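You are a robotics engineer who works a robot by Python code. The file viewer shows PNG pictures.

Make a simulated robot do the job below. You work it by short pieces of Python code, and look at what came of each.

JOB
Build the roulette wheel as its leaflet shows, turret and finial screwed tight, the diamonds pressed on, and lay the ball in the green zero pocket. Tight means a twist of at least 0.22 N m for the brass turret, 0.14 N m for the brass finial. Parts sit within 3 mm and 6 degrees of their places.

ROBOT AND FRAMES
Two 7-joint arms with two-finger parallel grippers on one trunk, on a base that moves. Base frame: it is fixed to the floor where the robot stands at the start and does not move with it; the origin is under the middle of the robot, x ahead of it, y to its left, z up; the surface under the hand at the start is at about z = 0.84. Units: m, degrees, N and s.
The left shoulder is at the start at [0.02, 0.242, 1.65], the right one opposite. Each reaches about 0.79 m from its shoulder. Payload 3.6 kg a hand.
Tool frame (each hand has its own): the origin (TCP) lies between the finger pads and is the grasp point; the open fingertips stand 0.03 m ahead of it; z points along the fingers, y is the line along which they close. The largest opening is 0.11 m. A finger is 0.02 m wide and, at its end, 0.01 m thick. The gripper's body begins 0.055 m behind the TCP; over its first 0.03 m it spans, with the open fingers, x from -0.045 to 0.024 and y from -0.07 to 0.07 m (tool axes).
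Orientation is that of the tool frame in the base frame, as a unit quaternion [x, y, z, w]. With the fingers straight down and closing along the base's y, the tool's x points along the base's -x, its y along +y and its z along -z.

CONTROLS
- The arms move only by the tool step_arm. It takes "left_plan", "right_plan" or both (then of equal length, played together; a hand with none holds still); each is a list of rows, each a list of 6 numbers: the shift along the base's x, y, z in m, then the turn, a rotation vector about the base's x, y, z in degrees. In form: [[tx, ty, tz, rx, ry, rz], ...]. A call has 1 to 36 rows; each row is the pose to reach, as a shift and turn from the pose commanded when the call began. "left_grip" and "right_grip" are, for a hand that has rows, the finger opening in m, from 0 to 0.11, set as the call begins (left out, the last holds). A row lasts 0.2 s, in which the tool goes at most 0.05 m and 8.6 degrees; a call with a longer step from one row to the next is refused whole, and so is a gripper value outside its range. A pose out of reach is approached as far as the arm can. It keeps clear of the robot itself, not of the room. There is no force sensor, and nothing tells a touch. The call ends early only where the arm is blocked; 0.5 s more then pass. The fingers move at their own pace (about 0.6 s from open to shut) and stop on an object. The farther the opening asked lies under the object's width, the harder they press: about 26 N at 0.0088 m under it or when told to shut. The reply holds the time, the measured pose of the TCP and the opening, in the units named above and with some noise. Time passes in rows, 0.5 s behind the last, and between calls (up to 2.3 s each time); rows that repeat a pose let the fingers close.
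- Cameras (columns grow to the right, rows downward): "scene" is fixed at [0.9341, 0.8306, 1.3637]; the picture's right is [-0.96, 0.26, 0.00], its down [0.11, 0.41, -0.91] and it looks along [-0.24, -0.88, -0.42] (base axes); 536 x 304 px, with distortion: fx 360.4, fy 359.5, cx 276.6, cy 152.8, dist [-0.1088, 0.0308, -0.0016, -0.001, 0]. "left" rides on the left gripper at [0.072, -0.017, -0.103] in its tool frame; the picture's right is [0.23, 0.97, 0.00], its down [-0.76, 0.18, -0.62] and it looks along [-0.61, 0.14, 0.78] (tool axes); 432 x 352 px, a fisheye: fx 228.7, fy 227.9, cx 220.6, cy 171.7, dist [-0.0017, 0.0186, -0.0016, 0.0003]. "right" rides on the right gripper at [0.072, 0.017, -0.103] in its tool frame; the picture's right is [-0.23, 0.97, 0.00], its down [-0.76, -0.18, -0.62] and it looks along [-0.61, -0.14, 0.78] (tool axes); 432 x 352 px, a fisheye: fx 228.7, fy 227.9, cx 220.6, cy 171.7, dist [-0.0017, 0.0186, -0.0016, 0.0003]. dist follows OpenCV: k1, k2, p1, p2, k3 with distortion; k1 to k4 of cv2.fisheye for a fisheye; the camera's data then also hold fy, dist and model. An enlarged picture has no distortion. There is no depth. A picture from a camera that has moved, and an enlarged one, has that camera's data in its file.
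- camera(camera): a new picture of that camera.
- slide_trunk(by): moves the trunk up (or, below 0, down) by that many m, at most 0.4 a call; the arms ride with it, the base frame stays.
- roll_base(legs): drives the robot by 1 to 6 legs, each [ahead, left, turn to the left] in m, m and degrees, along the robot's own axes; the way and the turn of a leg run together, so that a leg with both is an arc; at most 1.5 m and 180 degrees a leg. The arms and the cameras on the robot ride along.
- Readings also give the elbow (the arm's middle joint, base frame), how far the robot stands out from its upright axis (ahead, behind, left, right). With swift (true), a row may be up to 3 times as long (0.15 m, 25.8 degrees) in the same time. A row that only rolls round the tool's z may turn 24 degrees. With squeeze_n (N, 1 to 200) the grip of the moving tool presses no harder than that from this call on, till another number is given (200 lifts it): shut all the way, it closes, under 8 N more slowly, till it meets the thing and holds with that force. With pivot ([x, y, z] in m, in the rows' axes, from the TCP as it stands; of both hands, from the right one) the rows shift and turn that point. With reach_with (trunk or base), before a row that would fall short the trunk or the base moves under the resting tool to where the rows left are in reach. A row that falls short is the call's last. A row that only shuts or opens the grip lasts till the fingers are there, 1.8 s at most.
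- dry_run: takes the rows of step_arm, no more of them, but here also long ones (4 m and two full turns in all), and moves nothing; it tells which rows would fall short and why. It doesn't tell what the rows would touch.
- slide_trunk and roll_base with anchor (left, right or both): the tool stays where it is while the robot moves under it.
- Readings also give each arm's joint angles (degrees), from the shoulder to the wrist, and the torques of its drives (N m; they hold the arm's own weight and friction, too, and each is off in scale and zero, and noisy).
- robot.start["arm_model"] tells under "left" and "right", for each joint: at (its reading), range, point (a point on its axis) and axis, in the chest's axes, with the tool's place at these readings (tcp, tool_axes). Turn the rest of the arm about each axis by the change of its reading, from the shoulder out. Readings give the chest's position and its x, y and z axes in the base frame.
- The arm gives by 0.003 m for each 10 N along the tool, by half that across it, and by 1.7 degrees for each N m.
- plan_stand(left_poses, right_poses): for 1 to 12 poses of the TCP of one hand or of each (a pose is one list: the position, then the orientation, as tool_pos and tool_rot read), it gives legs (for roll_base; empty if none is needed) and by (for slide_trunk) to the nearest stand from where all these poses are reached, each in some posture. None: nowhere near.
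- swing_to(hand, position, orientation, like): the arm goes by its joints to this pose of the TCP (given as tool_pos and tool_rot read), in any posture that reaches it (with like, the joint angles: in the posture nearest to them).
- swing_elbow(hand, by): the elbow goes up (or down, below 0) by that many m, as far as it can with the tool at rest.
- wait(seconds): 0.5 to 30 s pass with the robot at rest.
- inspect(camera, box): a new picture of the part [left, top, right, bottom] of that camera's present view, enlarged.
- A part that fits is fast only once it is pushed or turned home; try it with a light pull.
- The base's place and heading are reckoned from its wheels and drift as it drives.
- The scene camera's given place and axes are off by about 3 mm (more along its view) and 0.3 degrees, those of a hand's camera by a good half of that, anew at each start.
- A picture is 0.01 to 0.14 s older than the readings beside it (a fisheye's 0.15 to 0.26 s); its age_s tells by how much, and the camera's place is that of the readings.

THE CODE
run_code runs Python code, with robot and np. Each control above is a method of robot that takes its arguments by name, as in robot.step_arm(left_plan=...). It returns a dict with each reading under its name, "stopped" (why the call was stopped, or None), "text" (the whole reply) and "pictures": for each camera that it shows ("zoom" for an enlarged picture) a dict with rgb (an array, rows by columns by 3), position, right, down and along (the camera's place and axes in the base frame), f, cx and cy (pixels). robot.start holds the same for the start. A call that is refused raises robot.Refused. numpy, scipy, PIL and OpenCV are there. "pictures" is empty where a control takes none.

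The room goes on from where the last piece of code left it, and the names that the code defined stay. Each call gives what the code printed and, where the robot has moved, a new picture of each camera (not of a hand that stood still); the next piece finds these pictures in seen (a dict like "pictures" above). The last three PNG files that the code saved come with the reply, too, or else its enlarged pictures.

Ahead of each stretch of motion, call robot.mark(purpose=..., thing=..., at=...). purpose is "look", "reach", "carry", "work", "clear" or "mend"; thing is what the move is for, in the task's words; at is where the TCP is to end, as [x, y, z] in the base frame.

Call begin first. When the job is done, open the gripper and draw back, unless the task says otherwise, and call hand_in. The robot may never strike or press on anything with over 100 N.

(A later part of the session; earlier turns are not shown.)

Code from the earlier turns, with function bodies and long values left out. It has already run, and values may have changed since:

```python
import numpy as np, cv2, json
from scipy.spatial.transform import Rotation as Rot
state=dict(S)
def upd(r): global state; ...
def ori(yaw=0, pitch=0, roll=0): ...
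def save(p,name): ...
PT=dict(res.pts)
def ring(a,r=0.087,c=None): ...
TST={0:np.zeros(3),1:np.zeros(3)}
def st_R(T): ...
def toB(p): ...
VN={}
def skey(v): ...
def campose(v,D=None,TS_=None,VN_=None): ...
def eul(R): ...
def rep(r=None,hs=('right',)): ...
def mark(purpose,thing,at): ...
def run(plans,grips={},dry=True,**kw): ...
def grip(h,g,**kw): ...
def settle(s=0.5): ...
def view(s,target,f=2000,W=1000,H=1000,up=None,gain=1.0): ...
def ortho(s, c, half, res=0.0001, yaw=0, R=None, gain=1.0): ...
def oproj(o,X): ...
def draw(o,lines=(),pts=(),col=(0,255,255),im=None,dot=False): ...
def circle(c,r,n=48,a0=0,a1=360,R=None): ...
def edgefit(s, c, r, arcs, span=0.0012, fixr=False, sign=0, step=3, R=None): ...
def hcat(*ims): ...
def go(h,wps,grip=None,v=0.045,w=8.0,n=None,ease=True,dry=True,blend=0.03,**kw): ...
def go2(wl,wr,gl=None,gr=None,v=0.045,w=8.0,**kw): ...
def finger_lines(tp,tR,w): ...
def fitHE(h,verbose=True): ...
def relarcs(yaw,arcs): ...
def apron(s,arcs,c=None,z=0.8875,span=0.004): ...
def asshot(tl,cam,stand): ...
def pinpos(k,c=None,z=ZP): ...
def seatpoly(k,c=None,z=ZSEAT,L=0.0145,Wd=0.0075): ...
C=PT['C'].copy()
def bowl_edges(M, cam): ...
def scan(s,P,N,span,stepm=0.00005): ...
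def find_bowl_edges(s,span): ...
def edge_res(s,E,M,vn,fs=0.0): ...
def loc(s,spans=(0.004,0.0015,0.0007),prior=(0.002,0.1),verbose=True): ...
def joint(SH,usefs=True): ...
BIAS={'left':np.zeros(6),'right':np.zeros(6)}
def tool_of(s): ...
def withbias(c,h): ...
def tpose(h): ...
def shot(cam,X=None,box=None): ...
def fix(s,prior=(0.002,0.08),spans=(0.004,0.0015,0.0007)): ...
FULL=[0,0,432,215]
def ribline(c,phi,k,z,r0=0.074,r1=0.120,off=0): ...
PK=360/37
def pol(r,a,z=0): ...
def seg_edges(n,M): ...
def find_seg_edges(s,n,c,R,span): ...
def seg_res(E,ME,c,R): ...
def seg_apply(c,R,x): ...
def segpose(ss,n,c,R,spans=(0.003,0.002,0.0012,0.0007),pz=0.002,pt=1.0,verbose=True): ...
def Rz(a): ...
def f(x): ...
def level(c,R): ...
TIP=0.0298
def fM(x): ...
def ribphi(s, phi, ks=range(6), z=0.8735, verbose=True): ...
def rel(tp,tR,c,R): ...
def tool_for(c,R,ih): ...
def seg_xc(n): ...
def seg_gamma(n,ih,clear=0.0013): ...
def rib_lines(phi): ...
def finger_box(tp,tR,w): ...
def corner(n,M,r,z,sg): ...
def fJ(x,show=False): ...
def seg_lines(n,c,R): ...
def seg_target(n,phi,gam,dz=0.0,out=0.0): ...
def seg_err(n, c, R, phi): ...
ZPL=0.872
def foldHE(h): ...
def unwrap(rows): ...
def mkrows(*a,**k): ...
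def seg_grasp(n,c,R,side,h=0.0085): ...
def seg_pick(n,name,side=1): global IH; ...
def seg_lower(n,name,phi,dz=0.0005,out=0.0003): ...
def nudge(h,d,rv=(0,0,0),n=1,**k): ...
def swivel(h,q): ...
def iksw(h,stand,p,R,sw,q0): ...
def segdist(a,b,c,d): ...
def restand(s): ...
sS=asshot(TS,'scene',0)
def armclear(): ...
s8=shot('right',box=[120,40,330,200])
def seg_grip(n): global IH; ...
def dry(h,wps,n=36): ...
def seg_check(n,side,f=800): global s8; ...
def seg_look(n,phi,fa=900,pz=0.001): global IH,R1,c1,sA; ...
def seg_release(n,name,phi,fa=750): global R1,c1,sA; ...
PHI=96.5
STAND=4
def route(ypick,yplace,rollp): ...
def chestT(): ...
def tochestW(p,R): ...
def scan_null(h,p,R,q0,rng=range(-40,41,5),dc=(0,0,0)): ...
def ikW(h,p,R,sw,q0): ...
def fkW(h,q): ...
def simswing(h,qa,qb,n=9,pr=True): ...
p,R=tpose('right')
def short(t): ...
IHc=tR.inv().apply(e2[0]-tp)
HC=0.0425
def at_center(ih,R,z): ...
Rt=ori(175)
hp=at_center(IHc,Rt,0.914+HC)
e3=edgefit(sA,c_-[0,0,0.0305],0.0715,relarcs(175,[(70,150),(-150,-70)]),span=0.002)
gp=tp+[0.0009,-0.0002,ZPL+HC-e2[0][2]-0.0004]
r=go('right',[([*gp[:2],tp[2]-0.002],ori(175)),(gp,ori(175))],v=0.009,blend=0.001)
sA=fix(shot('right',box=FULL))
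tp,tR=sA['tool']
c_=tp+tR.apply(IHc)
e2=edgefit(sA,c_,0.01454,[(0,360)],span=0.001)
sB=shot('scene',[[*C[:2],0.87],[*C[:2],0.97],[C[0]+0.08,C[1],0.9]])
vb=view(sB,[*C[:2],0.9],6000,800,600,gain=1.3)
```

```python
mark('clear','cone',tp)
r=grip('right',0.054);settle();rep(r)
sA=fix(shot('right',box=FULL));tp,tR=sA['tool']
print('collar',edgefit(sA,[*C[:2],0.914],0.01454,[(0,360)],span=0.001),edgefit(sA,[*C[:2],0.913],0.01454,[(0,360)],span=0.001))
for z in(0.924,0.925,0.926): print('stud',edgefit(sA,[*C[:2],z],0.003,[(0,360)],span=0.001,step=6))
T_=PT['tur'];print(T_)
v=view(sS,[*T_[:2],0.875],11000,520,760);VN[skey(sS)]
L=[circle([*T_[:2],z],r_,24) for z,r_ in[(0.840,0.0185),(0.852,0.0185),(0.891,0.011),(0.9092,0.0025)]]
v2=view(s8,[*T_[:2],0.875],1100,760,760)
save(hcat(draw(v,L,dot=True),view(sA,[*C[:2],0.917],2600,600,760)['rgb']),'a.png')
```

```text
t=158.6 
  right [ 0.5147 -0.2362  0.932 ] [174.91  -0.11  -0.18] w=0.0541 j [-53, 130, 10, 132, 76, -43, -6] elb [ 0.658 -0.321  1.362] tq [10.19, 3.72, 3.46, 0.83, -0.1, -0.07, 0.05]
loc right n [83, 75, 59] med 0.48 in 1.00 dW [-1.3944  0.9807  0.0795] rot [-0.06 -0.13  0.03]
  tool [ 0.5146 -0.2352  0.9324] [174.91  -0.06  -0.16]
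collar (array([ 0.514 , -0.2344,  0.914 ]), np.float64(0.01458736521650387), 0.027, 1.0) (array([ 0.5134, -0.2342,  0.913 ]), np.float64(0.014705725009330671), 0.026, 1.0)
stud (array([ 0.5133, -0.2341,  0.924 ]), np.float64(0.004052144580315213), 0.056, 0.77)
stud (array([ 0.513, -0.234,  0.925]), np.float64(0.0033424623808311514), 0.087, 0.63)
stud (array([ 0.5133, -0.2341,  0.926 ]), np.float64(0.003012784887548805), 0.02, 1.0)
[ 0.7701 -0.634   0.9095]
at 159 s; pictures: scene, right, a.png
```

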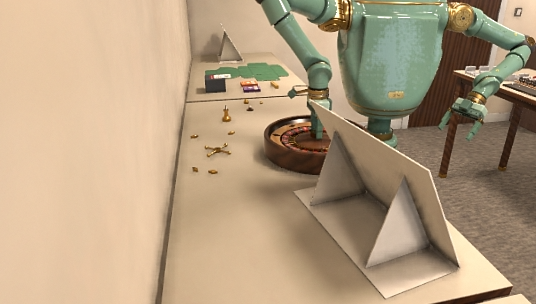

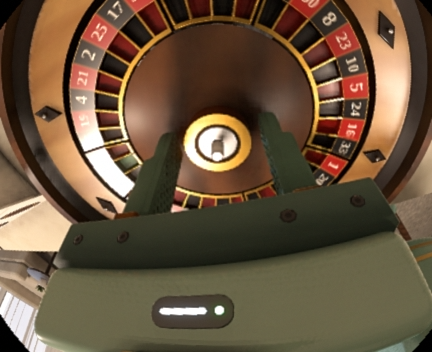

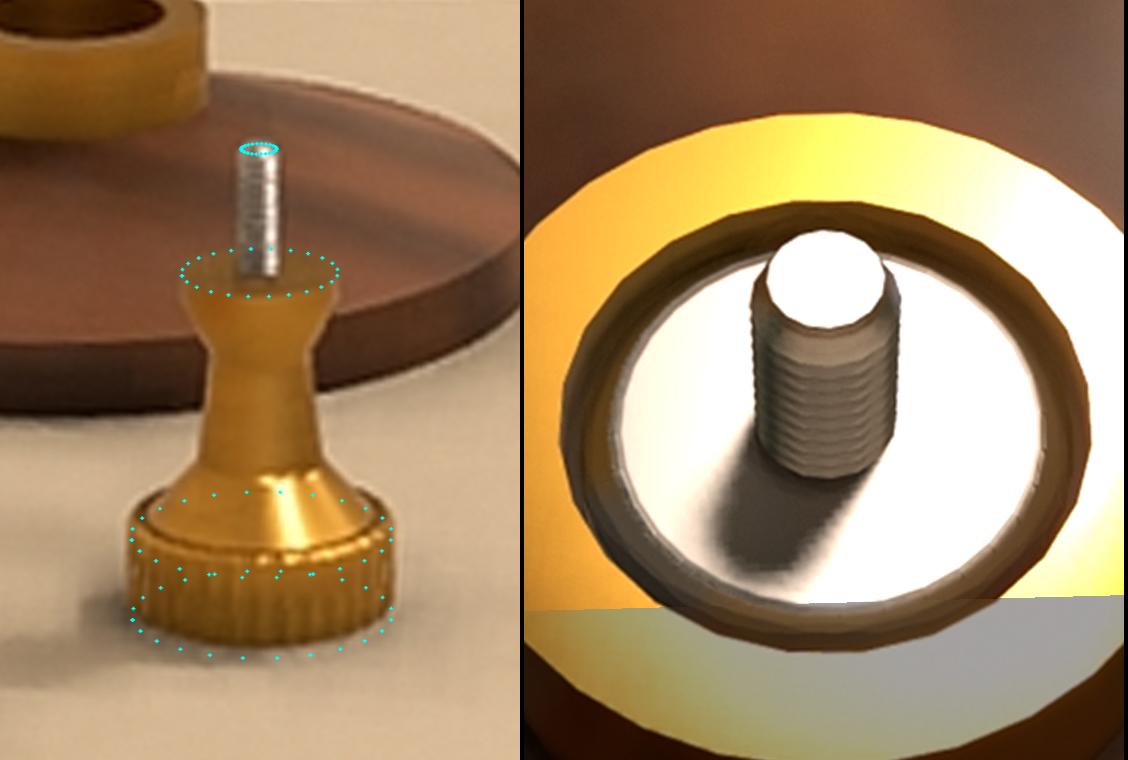

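```python
ZT=0.841;ZCOL=0.9137;ZSTUD=0.9265
TU=np.array([0.7701,-0.634])
mark('clear','cone',[*tp[:2],0.99])
r=go('right',[([*tp[:2],0.99],ori(175))]);rep(r)
qa=np.array(state['right_joint angles'])
qb,e=ikW('right',[*TU,0.975],ori(195),65,[-60,27,82,100,105,-115,-130]);print(qb.round(),e);ps,tl=simswing('right',qa,qb,7)
assert ps[:,2].min()>0.965 and ps[:,1].max()<-0.15 and e<0.1
mark('reach','turret',[*TU,0.975])
r=upd(robot.swing_to(hand='right',position=[float(x) for x in toB([*TU,0.975])],orientation=[float(x) for x in (Rot.from_matrix(st_R(TST[STAND]).T)*ori(195)).as_quat()],like=[float(x) for x in qb]));print(r['stopped'])
settle();BIAS['right']=np.zeros(6);rep(r);armclear()
s13=shot('right',box=[150,0,300,170])
e1=edgefit(s13,[*TU,0.892],0.011,[(0,360)],span=0.003);print(e1)
o=ortho(s13,[*TU,0.892],0.04,0.0001,yaw=195);save(draw(o,[circle(e1[0],e1[1]),circle([*e1[0][:2],0.853],0.0185),circle([*e1[0][:2],0.9095],0.0022,12)],dot=True),'a.png')
```

```text
t=160.0 
  right [ 0.5138 -0.2346  0.9897] [174.84   0.    -0.14] w=0.0541 j [-37, 132, 3, 138, 89, -43, -14] elb [ 0.645 -0.349  1.413] tq [9.95, 5.84, 3.46, -0.02, -0.11, -0.03, 0.07]
[ -58.   26.   80.   98.  106. -118. -132.] 2.7561567748659243e-13
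    [ 0.513 -0.235  0.99 ] tilt 0 yaw 175 [ 0.64 -0.35  1.41]
    [ 0.533 -0.186  0.996] tilt 9 yaw -173 [ 0.68 -0.4   1.35]
    [ 0.593 -0.168  1.009] tilt 14 yaw -167 [ 0.7  -0.47  1.29]
    [ 0.678 -0.201  1.013] tilt 16 yaw -165 [ 0.68 -0.54  1.23]
    [ 0.76  -0.297  1.004] tilt 14 yaw -165 [ 0.64 -0.61  1.19]
    [ 0.801 -0.45   0.986] tilt 8 yaw -165 [ 0.58 -0.67  1.16]
    [ 0.77  -0.634  0.975] tilt 0 yaw -165 [ 0.49 -0.72  1.15]
None
t=164.0 
  right [ 0.7721 -0.6339  0.9743] [-165.02   -0.08    0.06] w=0.0541 j [-57, 26, 81, 99, 106, -120, -131] elb [ 0.495 -0.72   1.141] tq [-8.37, 6.1, 6.39, 2.52, -0.14, -0.06, 0.09]
swivel 64 elbow [ 0.4937 -0.7195  1.1415] wrist [ 0.7689 -0.6332  1.1656] axis to leaflet 0.546
(array([ 0.7735, -0.6346,  0.892 ]), np.float64(0.010795927839621617), 0.039, 0.78)
at 164 s; pictures: scene, right, a.png
```

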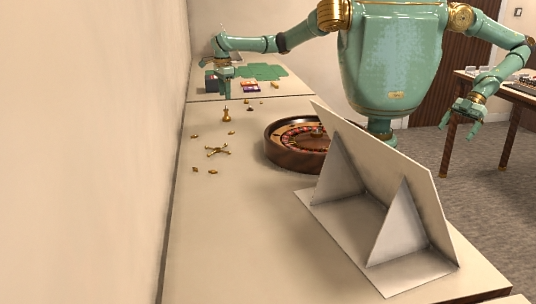

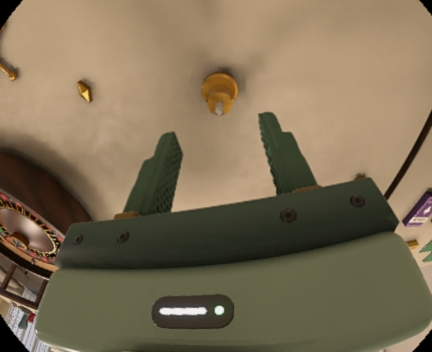

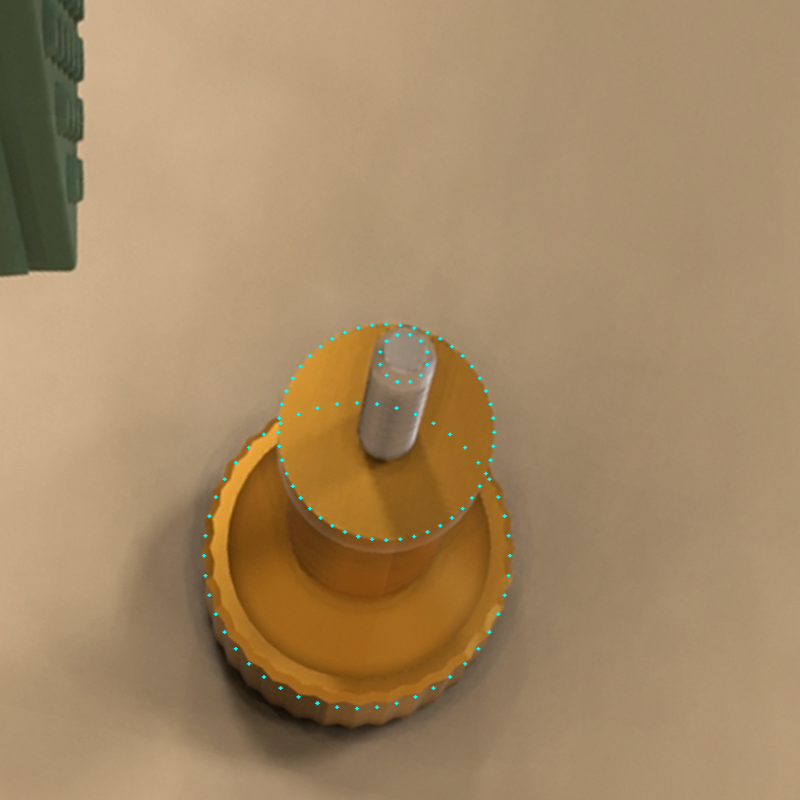

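```python
TU=np.array([0.7732,-0.6346]);gp=np.r_[TU,0.8738]
mark('reach','turret',gp)
r=go('right',[([*TU,0.95],ori(195)),(gp,ori(195))]);settle();rep(r)
s14=shot('right',box=[150,90,290,215]);tp,tR=s14['tool']
v=view(s14,tp+tR.apply([0,0,0.01]),1300,800,800)
e1=edgefit(s14,[*TU,0.854],0.0155,relarcs(195,[(95,265)]),span=0.002);print(e1,tR.inv().apply(e1[0]-tp))
save(draw(v,[circle(e1[0],e1[1]),circle([*e1[0][:2],0.853],0.0185),circle([*e1[0][:2],ZT],0.0185),circle([*e1[0][:2],0.892],0.0108)],dot=True),'a.png')
```

```text
t=165.9 
  right [ 0.7735 -0.6333  0.8749] [-165.05   -0.08   -0.03] w=0.0541 j [-41, 22, 75, 88, 86, -113, -146] elb [ 0.486 -0.677  1.073] tq [-7.41, 7.59, 5.27, 3.68, -0.11, -0.1, 0.08]
(array([ 0.7715, -0.6333,  0.854 ]), np.float64(0.016072191321123603), 0.038, 0.98) [-0.002  -0.0006  0.0209]
at 166 s; pictures: scene, right, a.png
```

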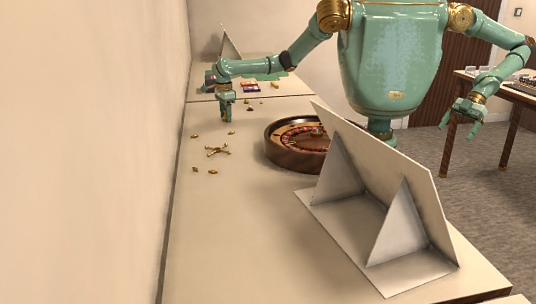

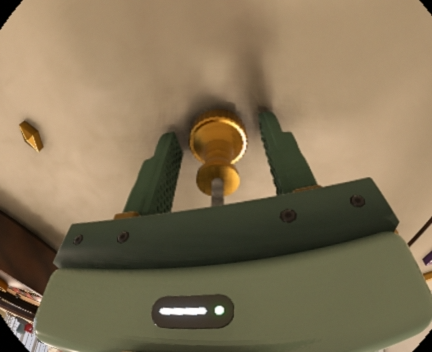

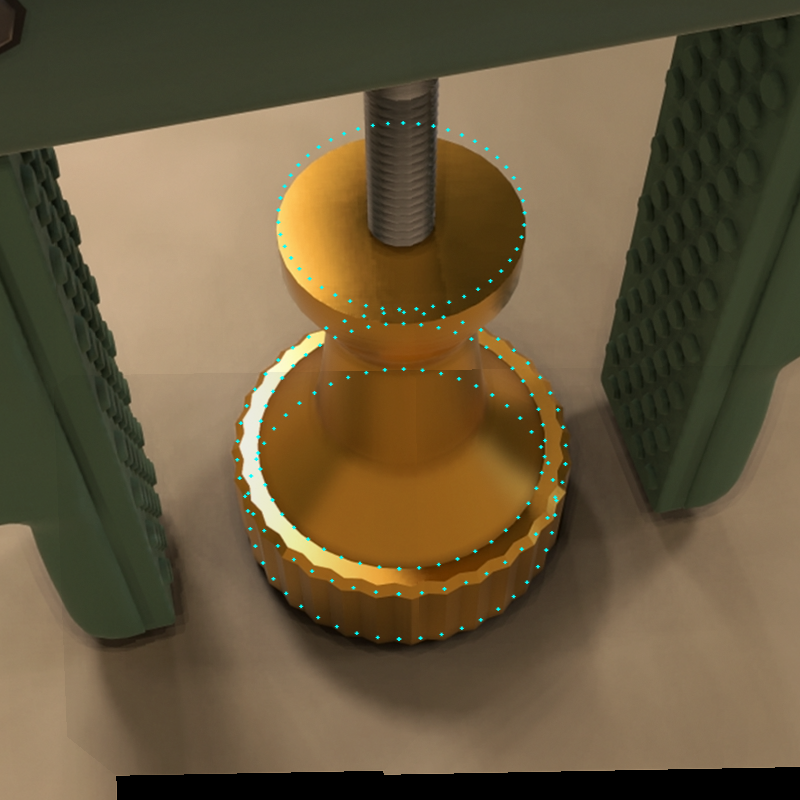

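```python
nudge('right',tR.apply([-0.0018,-0.0005,0.0012]));r=grip('right',0.0);settle();rep(r)
s15=shot('right',box=[150,90,290,215]);tp,tR=s15['tool']
def turret_pose(s,guess,yaw):
    # axis by the ring round the base's top and by the flat under the stud; height by their radii
    tp,tR=s['tool'];cp=campose(s)[0]
    a=edgefit(s,guess+[0,0,0.013],0.0161,relarcs(yaw,[(95,265)]),span=0.0012);b=edgefit(s,guess+[0,0,0.0493],0.011,relarcs(yaw,[(40,320)]),span=0.0012)
    print('  ring',a,'\n  flat',b);return a,b
a,b=turret_pose(s15,np.r_[tp[:2],ZT],195);print(tR.inv().apply(a[0]-tp),tR.inv().apply(b[0]-tp))
BETA=42
def hold_pose(ang,depth=0.006,r=0.0905):
    R=ori(ang-180,BETA);return np.r_[ring(ang,r),ZPL+0.0115-depth]-R.apply([0.01,0,TIP]),R
FRET=PHI+7.5*PK;hp,hR=hold_pose(FRET);print(FRET,hp,eul(hR))
pL,RL=tpose('left');print(pL,eul(RL))
wl=[([0.03,-0.13,0.98],ori(8,40)),([0.25,-0.16,0.985],ori(-2,41)),(hp+[-0.005,0,0.07],hR),(hp+[0,0,0.022],hR)]
IHt=np.array([0,0,tp[2]-ZT]);Rt=ori(325);hr=at_center(IHt,Rt,ZSTUD+0.004)
wr=[([*tp[:2],0.96],ori(195)),([0.69,-0.42,0.985],ori(255)),([C[0]+0.015,C[1]-0.012,0.985],ori(320)),(hr,Rt)]
n=max(len(mkrows('left',wl)),len(mkrows('right',wr)));print(n,robot.dry_run(left_plan=mkrows('left',wl,n=n),right_plan=mkrows('right',wr,n=n))['text'])
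save(view(s15,tp+tR.apply([0,0,0.01]),1300,700,700),'a.png')
```

```text
t=168.0 
  right [ 0.7715 -0.6343  0.8727] [-165.01   -0.     -0.03] w=0.0367 j [-41, 22, 75, 88, 86, -113, -146] elb [ 0.483 -0.679  1.071] tq [-7.13, 7.96, 4.93, 3.59, -0.04, 0.02, 0.09]
  ring (array([ 0.7719, -0.6343,  0.854 ]), np.float64(0.01590043000683968), 0.02, 1.0) 
  flat (array([ 0.7723, -0.6342,  0.8903]), np.float64(0.01088517553358799), 0.02, 0.96)
[0.0005 0.0001 0.0187] [ 0.0008  0.0002 -0.0176]
169.47297297297297 [ 0.4119 -0.2161  0.9063] [-10.53  42.     0.  ]
[-0.007  -0.1572  0.9066] [13.43 39.86 -0.32]
22 every row is in reach
at 168 s; pictures: scene, right, a.png
```

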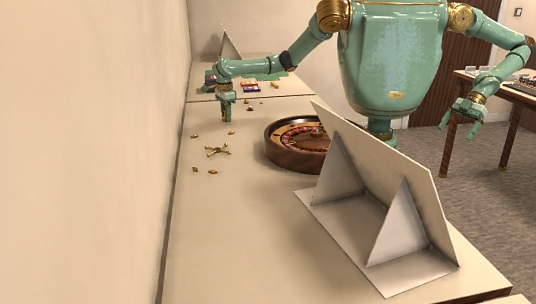

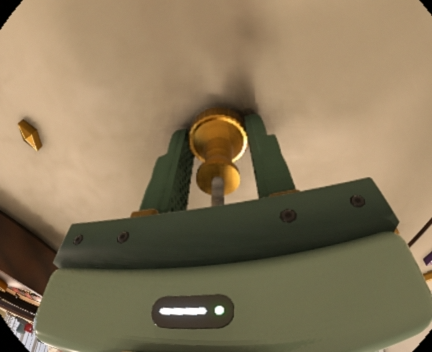

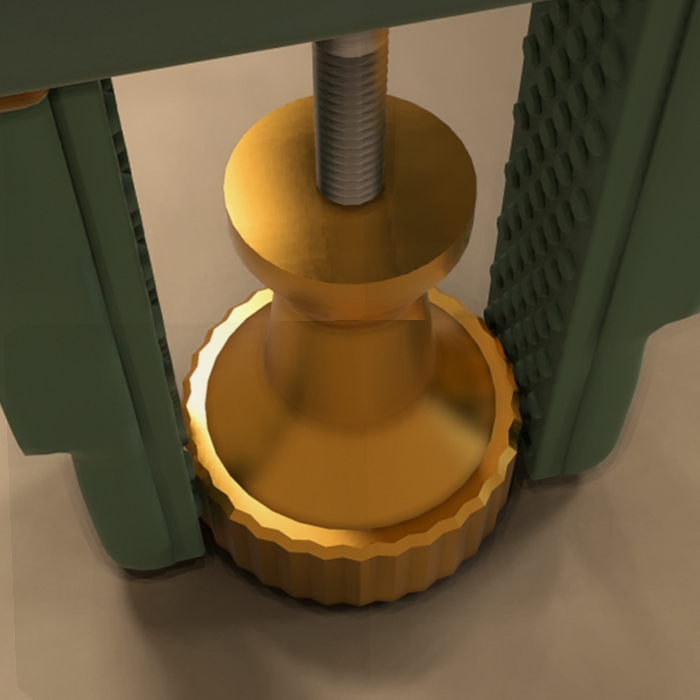

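```python
IHt=np.array([0,0.0001,0.0327]);hr=at_center(IHt,Rt,ZSTUD+0.004);wr[-1]=(hr,Rt)
mark('carry','turret',hr)
r=go2(wl,wr,gl=0.0042);settle();rep(r,('left','right'))
sA=fix(shot('right',box=FULL));sB=fix(shot('left',box=FULL),spans=(0.006,0.003,0.0015,0.0007))
tp,tR=sA['tool'];lp,lR=sB['tool']
a,b=turret_pose(sA,tp+tR.apply(IHt),325)
def frets(phi,ks,z=ZPL+0.0115): return [np.array([np.r_[ring(phi+(k+0.5)*PK,0.076),z],np.r_[ring(phi+(k+0.5)*PK,0.098),z]]) for k in ks]
vb=view(sB,lp+lR.apply([0,0,0.035]),1300,900,800)
save(draw(vb,frets(PHI,range(4,11)),col=(255,0,255),im=draw(vb,finger_box(lp,lR,state['left_gripper_width']))),'a.png')
```

```text
t=174.0 
  left [ 0.4128 -0.216   0.9297] [-10.14  41.98  -0.16] w=0.0032 j [38, -5, -74, 93, 59, -75, 13] elb [ 0.003 -0.195  1.022] tq [8.48, -7.78, 4.56, 5.73, 0.06, 0.5, 0.03]
  right [ 0.5126 -0.2345  0.9635] [-35.17   0.28  -0.22] w=0.0367 j [6, 60, -16, 136, 104, -127, -155] elb [ 0.652 -0.483  1.11 ] tq [6.75, 8.04, 5.31, 3.31, -0.12, -0.04, 0.06]
loc right n [98, 73, 63] med 0.53 in 0.99 dW [-0.2916 -0.6682  0.0679] rot [0.1  0.06 0.01]
  tool [ 0.5122 -0.235   0.9634] [-35.16   0.17  -0.17]
loc left n [139, 122, 62] med 0.41 in 0.99 dW [ 0.4997  0.4429 -0.1944] rot [-0.03  0.05 -0.05]
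  tool [ 0.4133 -0.2157  0.9294] [-10.15  41.93  -0.21]
  ring (array([ 0.5122, -0.2351,  0.9437]), np.float64(0.016089181990884535), 0.022, 0.89) 
  flat (array([ 0.5121, -0.235 ,  0.98  ]), np.float64(0.01106854710930763), 0.021, 0.89)
at 174 s; pictures: scene, right, left, a.png
```

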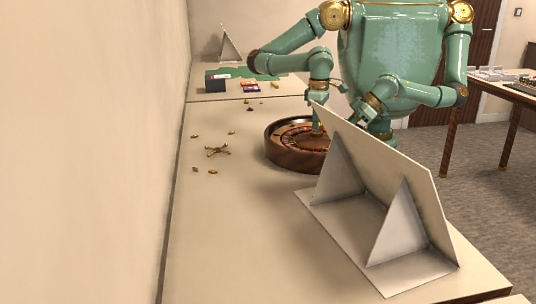

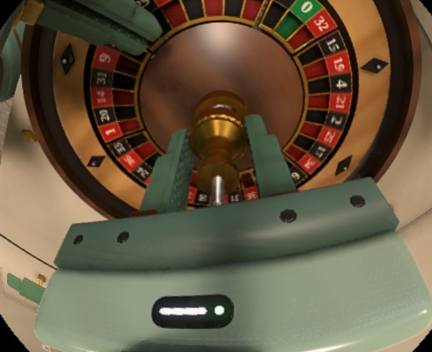

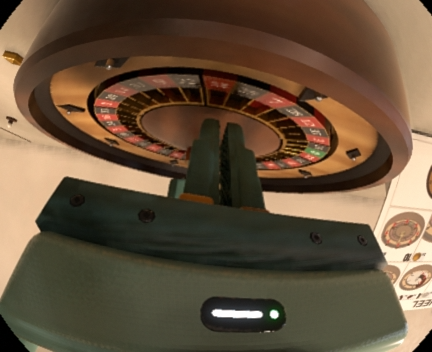

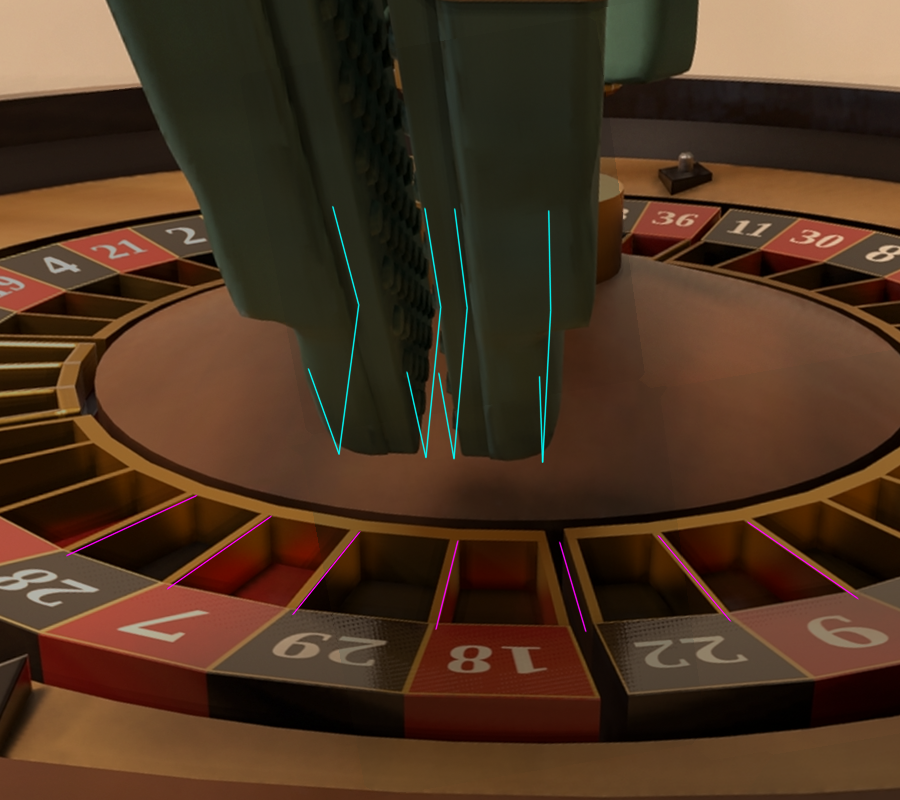

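```python
PHI=96.3;FRET=PHI+6.5*PK;hp,hR=hold_pose(FRET)
mark('reach','rotor (to hold it still)',hp)
r=go('left',[(hp+[0,0,0.009],hR)],grip=0.0048,v=0.015);settle(0.8);rep(r,('left',))
def left_look():
    global sB,lp,lR
    sB=fix(shot('left',box=FULL));lp,lR=sB['tool']
    c7,R7=segpose(sB,7,*seg_target(7,PHI,0),pz=0.0003,pt=0.1)
    f=c7+R7.apply(pol(0.0905,6.5*PK-5*PK,0.0115));print('fret in the left tool frame',lR.inv().apply(f-lp)*1000,'corner z',(lp+lR.apply([0.01,0,TIP]))[2])
    vb=view(sB,lp+lR.apply([0.005,0,0.032]),2200,800,600,gain=1.3)
    save(draw(vb,[c7+R7.apply([pol(r_,(k-4.5)*PK,0.0115) for r_ in(0.076,0.098)]) for k in(5,6,7)],col=(255,0,255),im=draw(vb,finger_box(lp,lR,state['left_gripper_width']))),'a.png')
left_look()
```

```text
t=176.0 
  left [ 0.4168 -0.1989  0.9152] [-20.43  42.17  -0.17] w=0.0045 j [42, -5, -74, 84, 72, -71, -6] elb [ 0.007 -0.178  1.036] tq [9.91, -7.45, 4.83, 5.21, 0.12, 0.48, 0.0]
loc left n [122, 104, 50] med 0.46 in 0.99 dW [0.1298 0.915  0.5107] rot [-0.06  0.07 -0.16]
  tool [ 0.4163 -0.1987  0.9159] [-20.51  42.17  -0.22]
seg 7 n 104 / 140 med 0.30 in 0.99 c [ 0.514  -0.2348  0.8721] mid [ 0.4321 -0.1775  0.8722] ypr [145.02  -0.03  -0.04]
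fret in the left tool frame [11.5207  0.3403 33.054 ] corner z 0.8870600724719045
at 176 s; pictures: scene, left, a.png
```

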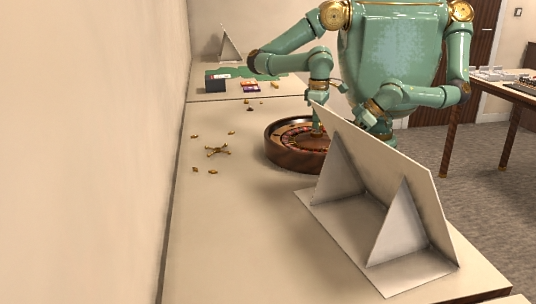

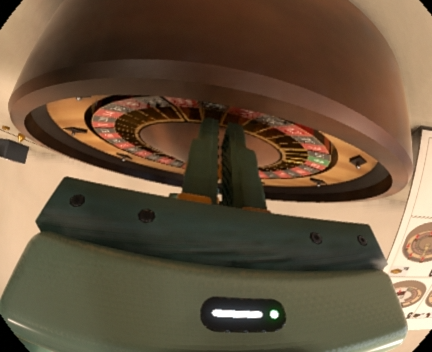

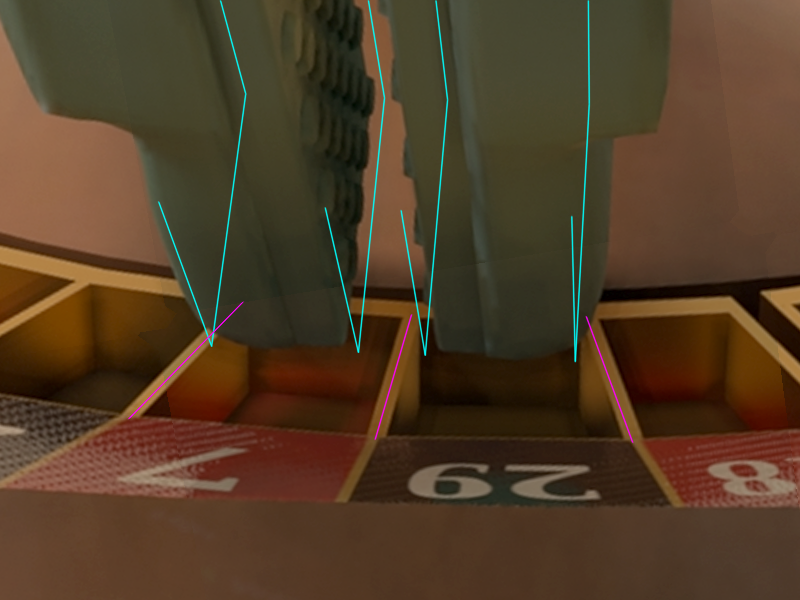

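```python
hp,hR=hold_pose(FRET,0.0055,0.091);hp=hp+hR.apply([0,0.0002,0])
r=go('left',[(hp,hR)],v=0.005);settle();rep(r,('left',));print(hp)
sB=fix(shot('left',box=FULL));lp,lR=sB['tool'];print('corner z',(lp+lR.apply([0.01,0,TIP]))[2])
sA=fix(shot('right',box=FULL));ribs=[segpose(sA,n,*seg_target(n,PHI,0),pz=0.001,pt=1) for n in(3,7)]
va=view(sA,np.r_[ring(FRET,0.09),0.885],2400,800,700,gain=1.4);vb=view(sB,lp+lR.apply([0.005,0,0.028]),2200,700,700,gain=1.4)
save(hcat(va['rgb'],vb['rgb']),'a.png')
```

```text
t=177.3 
  left [ 0.4152 -0.1988  0.9073] [-21.18  42.08   0.41] w=0.0045 j [42, -5, -74, 83, 71, -69, -7] elb [ 0.009 -0.181  1.032] tq [10.21, -7.42, 4.43, 4.99, -0.01, 0.32, 0.06]
[ 0.4162 -0.1985  0.9068]
loc left n [86, 76, 36] med 0.60 in 0.99 dW [ 1.3559  0.7703 -0.378 ] rot [-0.06  0.05  0.05]
  tool [ 0.4165 -0.1985  0.9064] [-20.98  42.09   0.42]
corner z 0.8776311743686943
loc right n [105, 82, 61] med 0.50 in 0.99 dW [-0.2053 -0.7215  0.1215] rot [0.1  0.06 0.01]
  tool [ 0.5123 -0.2351  0.9635] [-35.17   0.17  -0.17]
seg 3 n 51 / 60 med 0.24 in 1.00 c [ 0.5145 -0.2335  0.8718] mid [ 0.5028 -0.1342  0.8716] ypr [96.71  0.07  0.22]
seg 7 n 15 / 140 med 0.21 in 1.00 c [ 0.5134 -0.2351  0.8725] mid [ 0.4318 -0.1773  0.8722] ypr [144.64   0.21   0.15]
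at 177 s; pictures: scene, left, a.png
```

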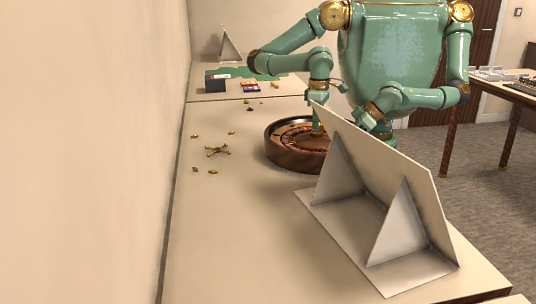

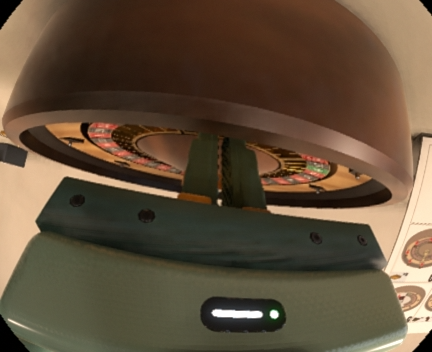

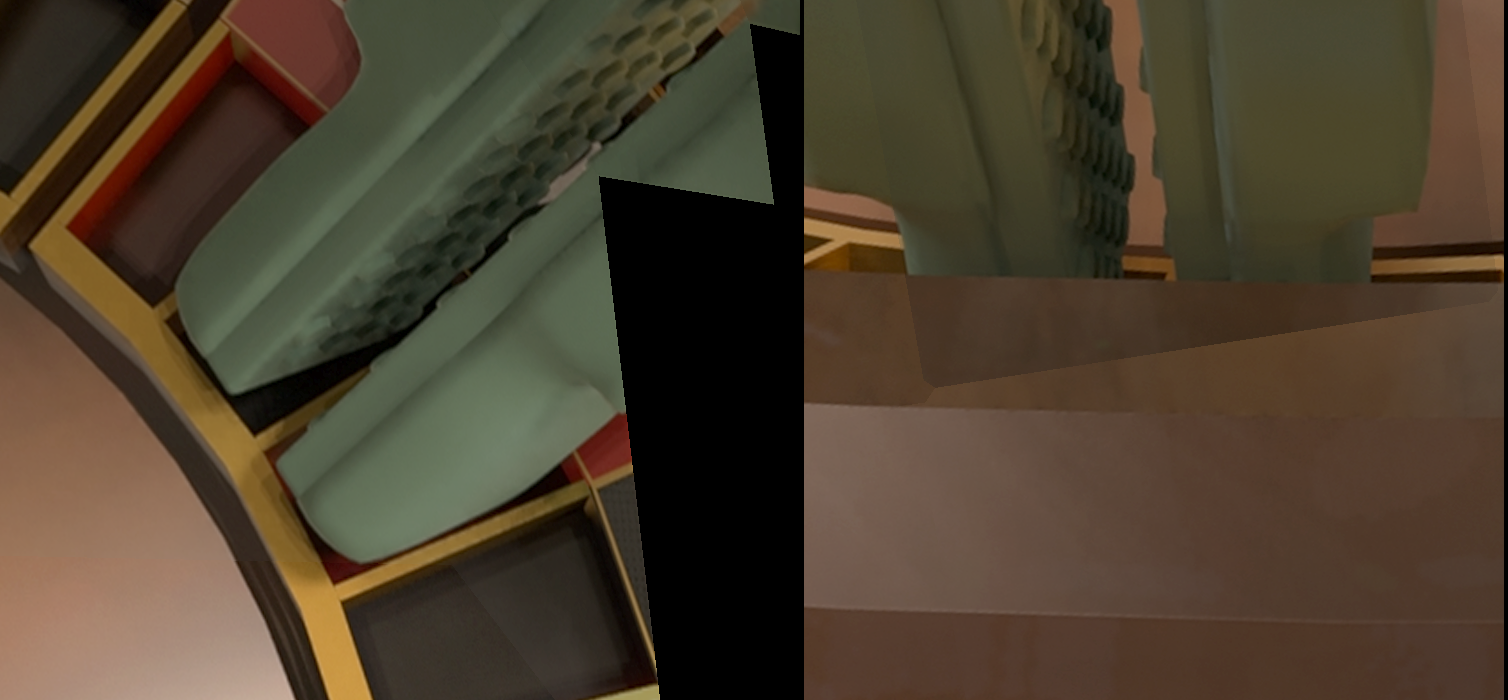

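```python
mark('work','rotor (to hold it still)',lp)
r=grip('left',0.0);rep(r,('left',))
def tur_look(yaw=None,name='a.png'):
    global sA,tp,tR
    sA=fix(shot('right',box=FULL));tp,tR=sA['tool'];yaw=eul(tR)[0]
    u=tp+tR.apply(IHt);a,b=turret_pose(sA,u,yaw);print('  underside z %.4f (%.1f mm over the collar)'%(u[2],(u[2]-ZCOL)*1000),'off axis',(a[0]-C)[:2]*1000,'in hand',tR.inv().apply(a[0]-tp)*1000,tR.inv().apply(b[0]-tp)*1000)
    sc=shot('scene',[[*C[:2],0.9],[*C[:2],0.98]]);VN[skey(sc)]=VN[skey(sS)]
    vs=view(sc,[*C[:2],0.93],9000,600,600,gain=1.3)
    save(hcat(view(sA,tp+tR.apply([0,0,0.015]),1200,600,600,gain=1.2)['rgb'],vs['rgb']),name)
tp,tR=tpose('right');Rt=ori(325);gp=at_center(IHt,Rt,0.9220)
mark('carry','turret',gp)
r=go('right',[([*gp[:2],tp[2]-0.001],Rt),(gp,Rt)],v=0.004,blend=0.0005);settle();rep(r);print(gp);tur_look()
```

```text
t=177.8 
  left [ 0.4172 -0.1965  0.9066] [-20.77  41.57   0.29] w=0.0002 j [42, -5, -74, 83, 71, -70, -6] elb [ 0.011 -0.182  1.033] tq [10.28, -8.2, 4.78, 5.23, 0.14, 0.64, -0.03]
t=179.2 
  right [ 0.5136 -0.234   0.9549] [-34.69  -0.13   0.3 ] w=0.0367 j [4, 59, -15, 135, 101, -126, -157] elb [ 0.648 -0.486  1.104] tq [6.48, 8.23, 5.45, 3.44, -0.11, -0.06, 0.07]
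[ 0.5137 -0.2345  0.9547]
loc right n [100, 81, 64] med 0.52 in 0.99 dW [-0.6664 -0.6586  0.4377] rot [ 0.   -0.02  0.03]
  tool [ 0.5133 -0.2341  0.9554] [-34.67  -0.01   0.26]
  ring (array([ 0.5133, -0.2341,  0.9357]), np.float64(0.01608852177727242), 0.022, 0.96) 
  flat (array([ 0.5132, -0.2342,  0.972 ]), np.float64(0.011040389427544761), 0.021, 0.91)
  underside z 0.9227 (9.0 mm over the collar) off axis [-0.3904  0.2428] in hand [-0.0387 -0.056  19.6991] [  0.0184  -0.0285 -16.6011]
at 179 s; pictures: scene, right, left, a.png
```

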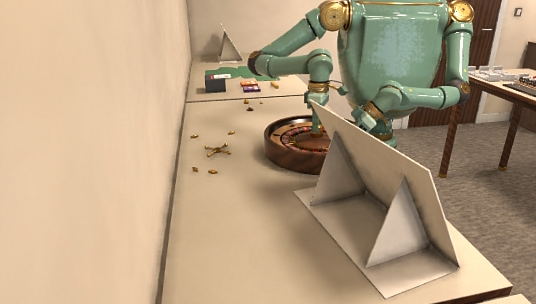

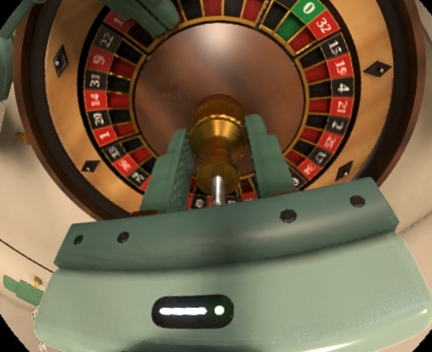

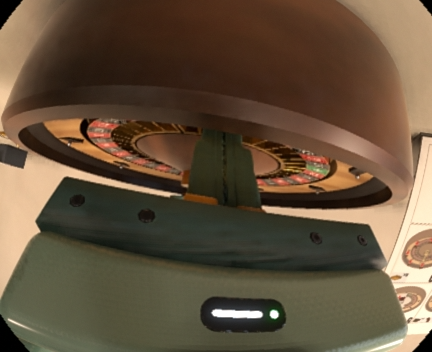

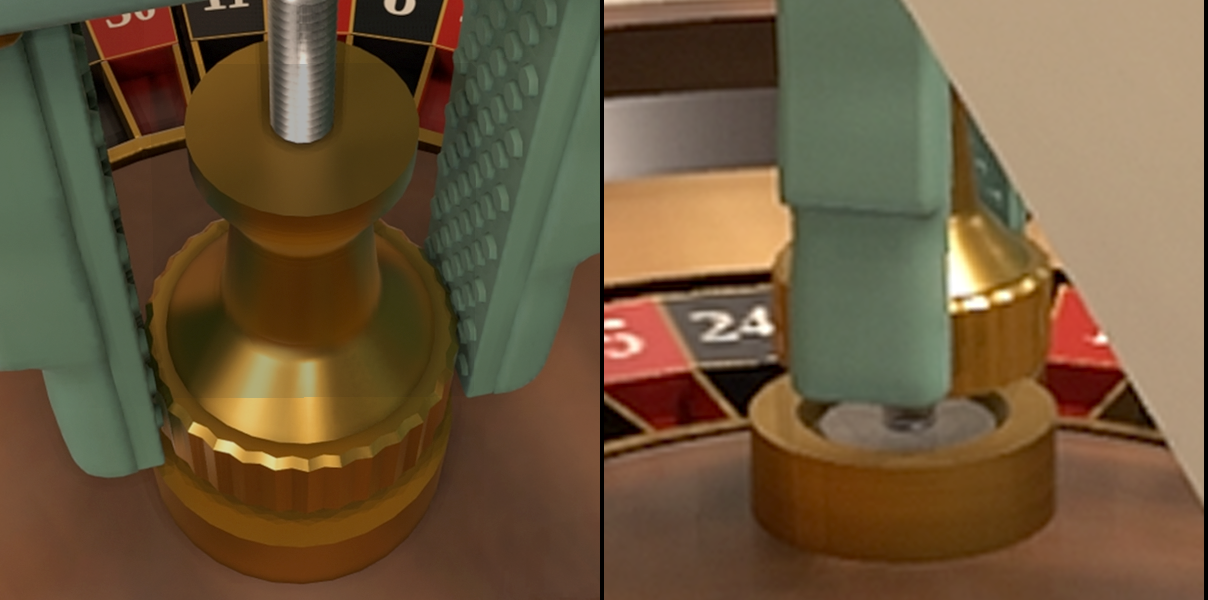

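```python
import inspect as _i
print(state['text']); tur_look()
```

```text
t: 0.0
left_tool_pos: [0.3472, 0.0315, 1.147]
left_tool_rot: [0.0, 1.0, -0.001, 0.0]
left_gripper_width: 0.1101
left_joint angles: [12.1, -5.4, -34.3, 79.5, 39.6, -113.2, 71.9]
left_joint torques: [8.27, -5.63, 0.55, 6.08, 0.01, 0.0, -0.01]
left_elbow: [0.1115, 0.198, 1.3492]
right_tool_pos: [0.3494, -0.3229, 1.1928]
right_tool_rot: [0.0, 1.0, -0.001, 0.0]
right_gripper_width: 0.1102
right_joint angles: [2.8, 23.5, -7.3, 99.6, 66.3, -122.4, 52.9]
right_joint torques: [8.22, 4.36, 3.07, 5.33, -0.1, -0.07, 0.08]
right_elbow: [0.0643, -0.3636, 1.3636]
trunk travel left (down, up): [-0.763, 0.0]
robot x, y, heading: [-0.0023, 0.0, -0.0]
stands out: [0.408, 0.27, 0.3, 0.429]
chest position: [0.0003, -0.0005, 1.6485]
chest axes: [[1.0, 0.0, 0.0008], [0.0, 1.0, 0.0001], [-0.0008, -0.0001, 1.0]]
loc right n [100, 81, 64] med 0.51 in 1.00 dW [-0.6694 -0.6612  0.4406] rot [ 0.   -0.02  0.03]
  tool [ 0.5133 -0.2341  0.9554] [-34.66  -0.01   0.26]
  ring (array([ 0.5133, -0.2341,  0.9357]), np.float64(0.016081430669133135), 0.022, 0.96) 
  flat (array([ 0.5132, -0.2342,  0.972 ]), np.float64(0.011042356682499392), 0.02, 0.93)
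  underside z 0.9227 (9.0 mm over the collar) off axis [-0.3925  0.2489] in hand [-0.0352 -0.0511 19.6992] [  0.0164  -0.031  -16.6011]
at 179 s; pictures: a.png
```

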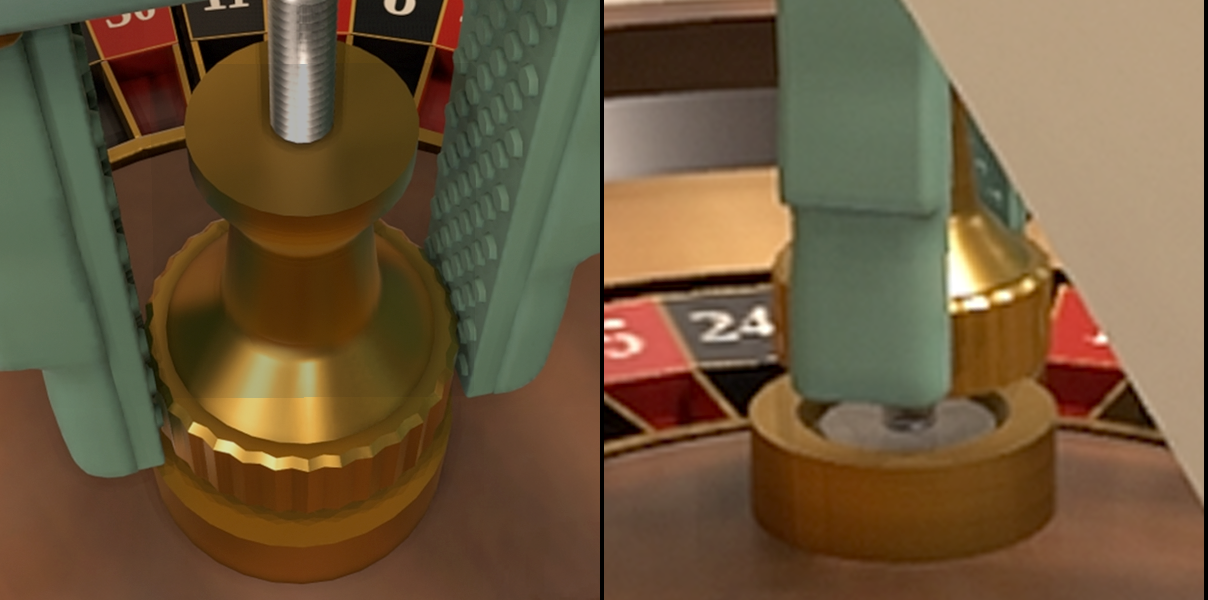

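```python
p,R=tpose('right');mark('work','turret',p+[0,0,-0.002])
r=nudge('right',[0,0,-0.002]);r=settle();rep(r);print(state["right joints allow a turn about the tool's z of"]);tur_look()
```

```text
t=180.2 
  right [ 0.5129 -0.2331  0.9537] [-34.67   0.14   0.16] w=0.0367 j [3, 58, -14, 134, 101, -127, -158] elb [ 0.648 -0.491  1.102] tq [7.12, 8.13, 5.42, 3.65, -0.14, 0.0, 0.08]
[330.0, -30.0]
loc right n [99, 79, 65] med 0.54 in 1.00 dW [ 0.2404 -1.8656  0.145 ] rot [0.13 0.03 0.03]
  tool [ 0.5137 -0.234   0.9532] [-34.67   0.03   0.23]
  ring (array([ 0.5137, -0.2341,  0.9335]), np.float64(0.01608745879239272), 0.024, 0.93) 
  flat (array([ 0.5136, -0.2341,  0.9698]), np.float64(0.0110399510662084), 0.022, 0.96)
  underside z 0.9205 (6.8 mm over the collar) off axis [0.0107 0.3185] in hand [-0.042  -0.0545 19.6993] [  0.0208  -0.0319 -16.6009]
at 180 s; pictures: scene, a.png
```

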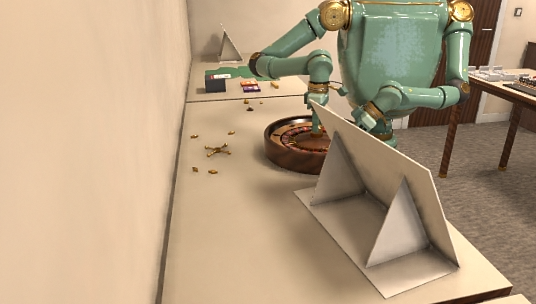

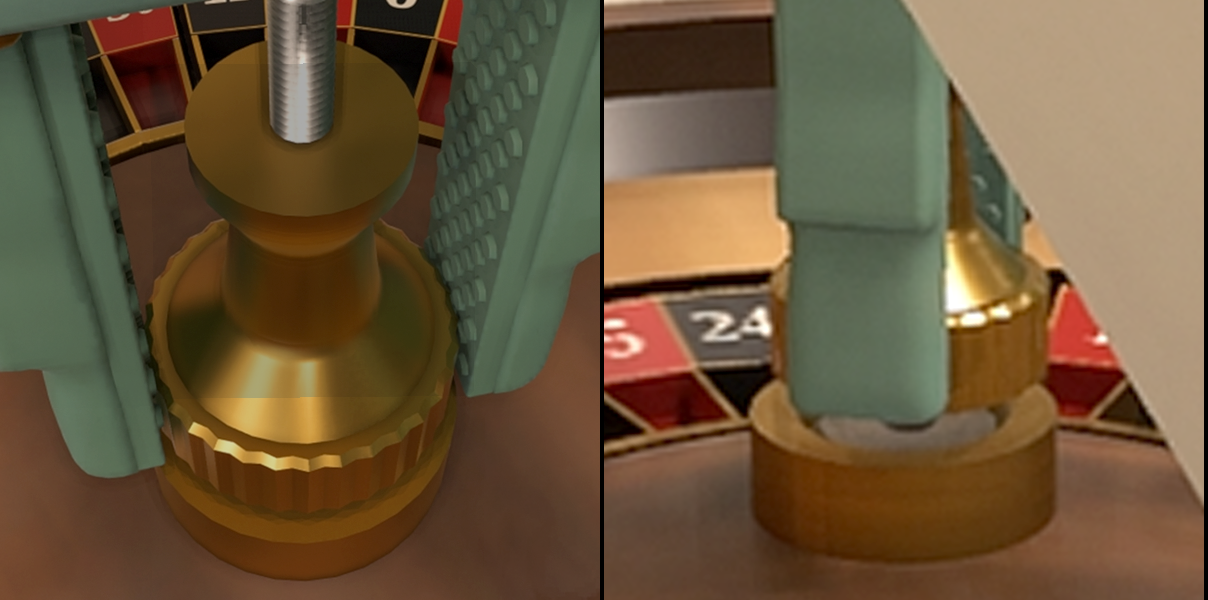

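```python
p,R=tpose('right');mark('work','turret',p+[0,0,-0.004])
r=nudge('right',[0,-0.0003,-0.004],n=2);r=settle();rep(r);tur_look()
```

```text
t=181.3 
  right [ 0.5137 -0.2351  0.9506] [-34.66   0.03   0.26] w=0.0367 j [3, 58, -14, 134, 101, -127, -158] elb [ 0.646 -0.487  1.101] tq [4.95, 6.95, 3.61, 2.54, -0.14, 0.26, 0.09]
loc right n [100, 78, 67] med 0.53 in 0.99 dW [ 0.4551 -1.0224  1.4587] rot [-0.01  0.09  0.01]
  tool [ 0.5138 -0.2345  0.952 ] [-34.68   0.06   0.11]
  ring (array([ 0.5139, -0.2345,  0.9323]), np.float64(0.01610911456508077), 0.023, 0.98) 
  flat (array([ 0.5138, -0.2345,  0.9686]), np.float64(0.011045001872465257), 0.02, 0.96)
  underside z 0.9193 (5.6 mm over the collar) off axis [ 0.1697 -0.1759] in hand [-0.0483 -0.0285 19.6998] [  0.0305   0.0178 -16.6003]
at 181 s; pictures: scene, a.png
```

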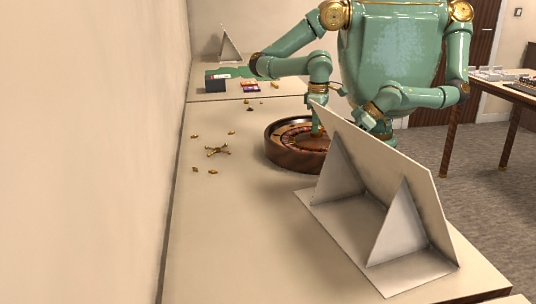

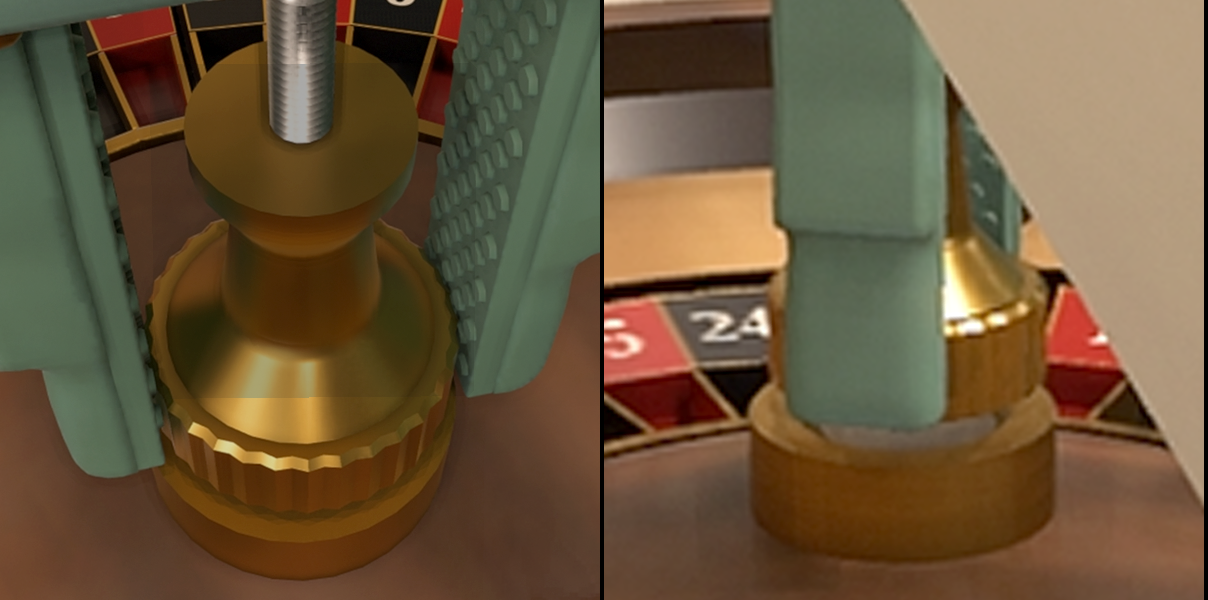

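```python
def roll(h,ang,dz=0.0,step=22.0,g=None,dxy=(0,0),**kw):
    # ang>0: clockwise from above (about the tool's z)
    ax=Rot.from_quat(state[h+'_tool_rot']).apply([0,0,1.0])
    if abs(ax[2])>0.9995: ax=np.array([0,0,-1.0])
    n=max(1,int(np.ceil(abs(ang)/step+ (0.8 if abs(ang)>60 else 0))))
    if n>3:
        v=np.ones(n);v[0]=v[-1]=0.6;u=np.cumsum(v)/v.sum()
    else: u=np.arange(1,n+1)/n
    d=st_R(TST[STAND]).T@np.array([dxy[0],dxy[1],dz])
    rows=[[float(x) for x in (*(d*k),*(ax*ang*k))] for k in u]
    return run({h:rows},{h:g},True,**kw)
p,R=tpose('right');mark('work','turret',p)
r=roll('right',320,step=20);r=settle();rep(r,('right','left'));print(state["right joints allow a turn about the tool's z of"]);tur_look()
```

```text
t=185.6 
  right [ 0.514  -0.2346  0.9519] [ 5.    0.05 -0.06] w=0.0367 j [13, 69, -30, 134, 96, -110, 160] elb [ 0.672 -0.475  1.153] tq [4.91, 7.39, 4.06, 2.88, 0.25, 0.3, 0.09]
  left [ 0.4172 -0.1968  0.9065] [-20.79  41.61   0.34] w=0.0002 j [42, -5, -74, 83, 71, -70, -7] elb [ 0.011 -0.181  1.037] tq [9.84, -8.07, 4.46, 5.48, 0.25, 0.55, -0.01]
[10.0, -330.0]
loc right n [106, 84, 60] med 0.51 in 0.99 dW [ 0.5911 -0.8399  0.4954] rot [0.11 0.14 0.07]
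  tool [ 0.514  -0.2342  0.9509] [5.06 0.01 0.06]
  ring (array([ 0.5139, -0.2341,  0.9312]), np.float64(0.016019324431833456), 0.025, 0.89) 
  flat (array([ 0.5139, -0.2342,  0.9675]), np.float64(0.011042366376163902), 0.02, 0.97)
  underside z 0.9182 (4.5 mm over the collar) off axis [0.2241 0.2305] in hand [ 0.0671  0.0079 19.6999] [  0.0983   0.0338 -16.6001]
at 186 s; pictures: scene, right, a.png
```

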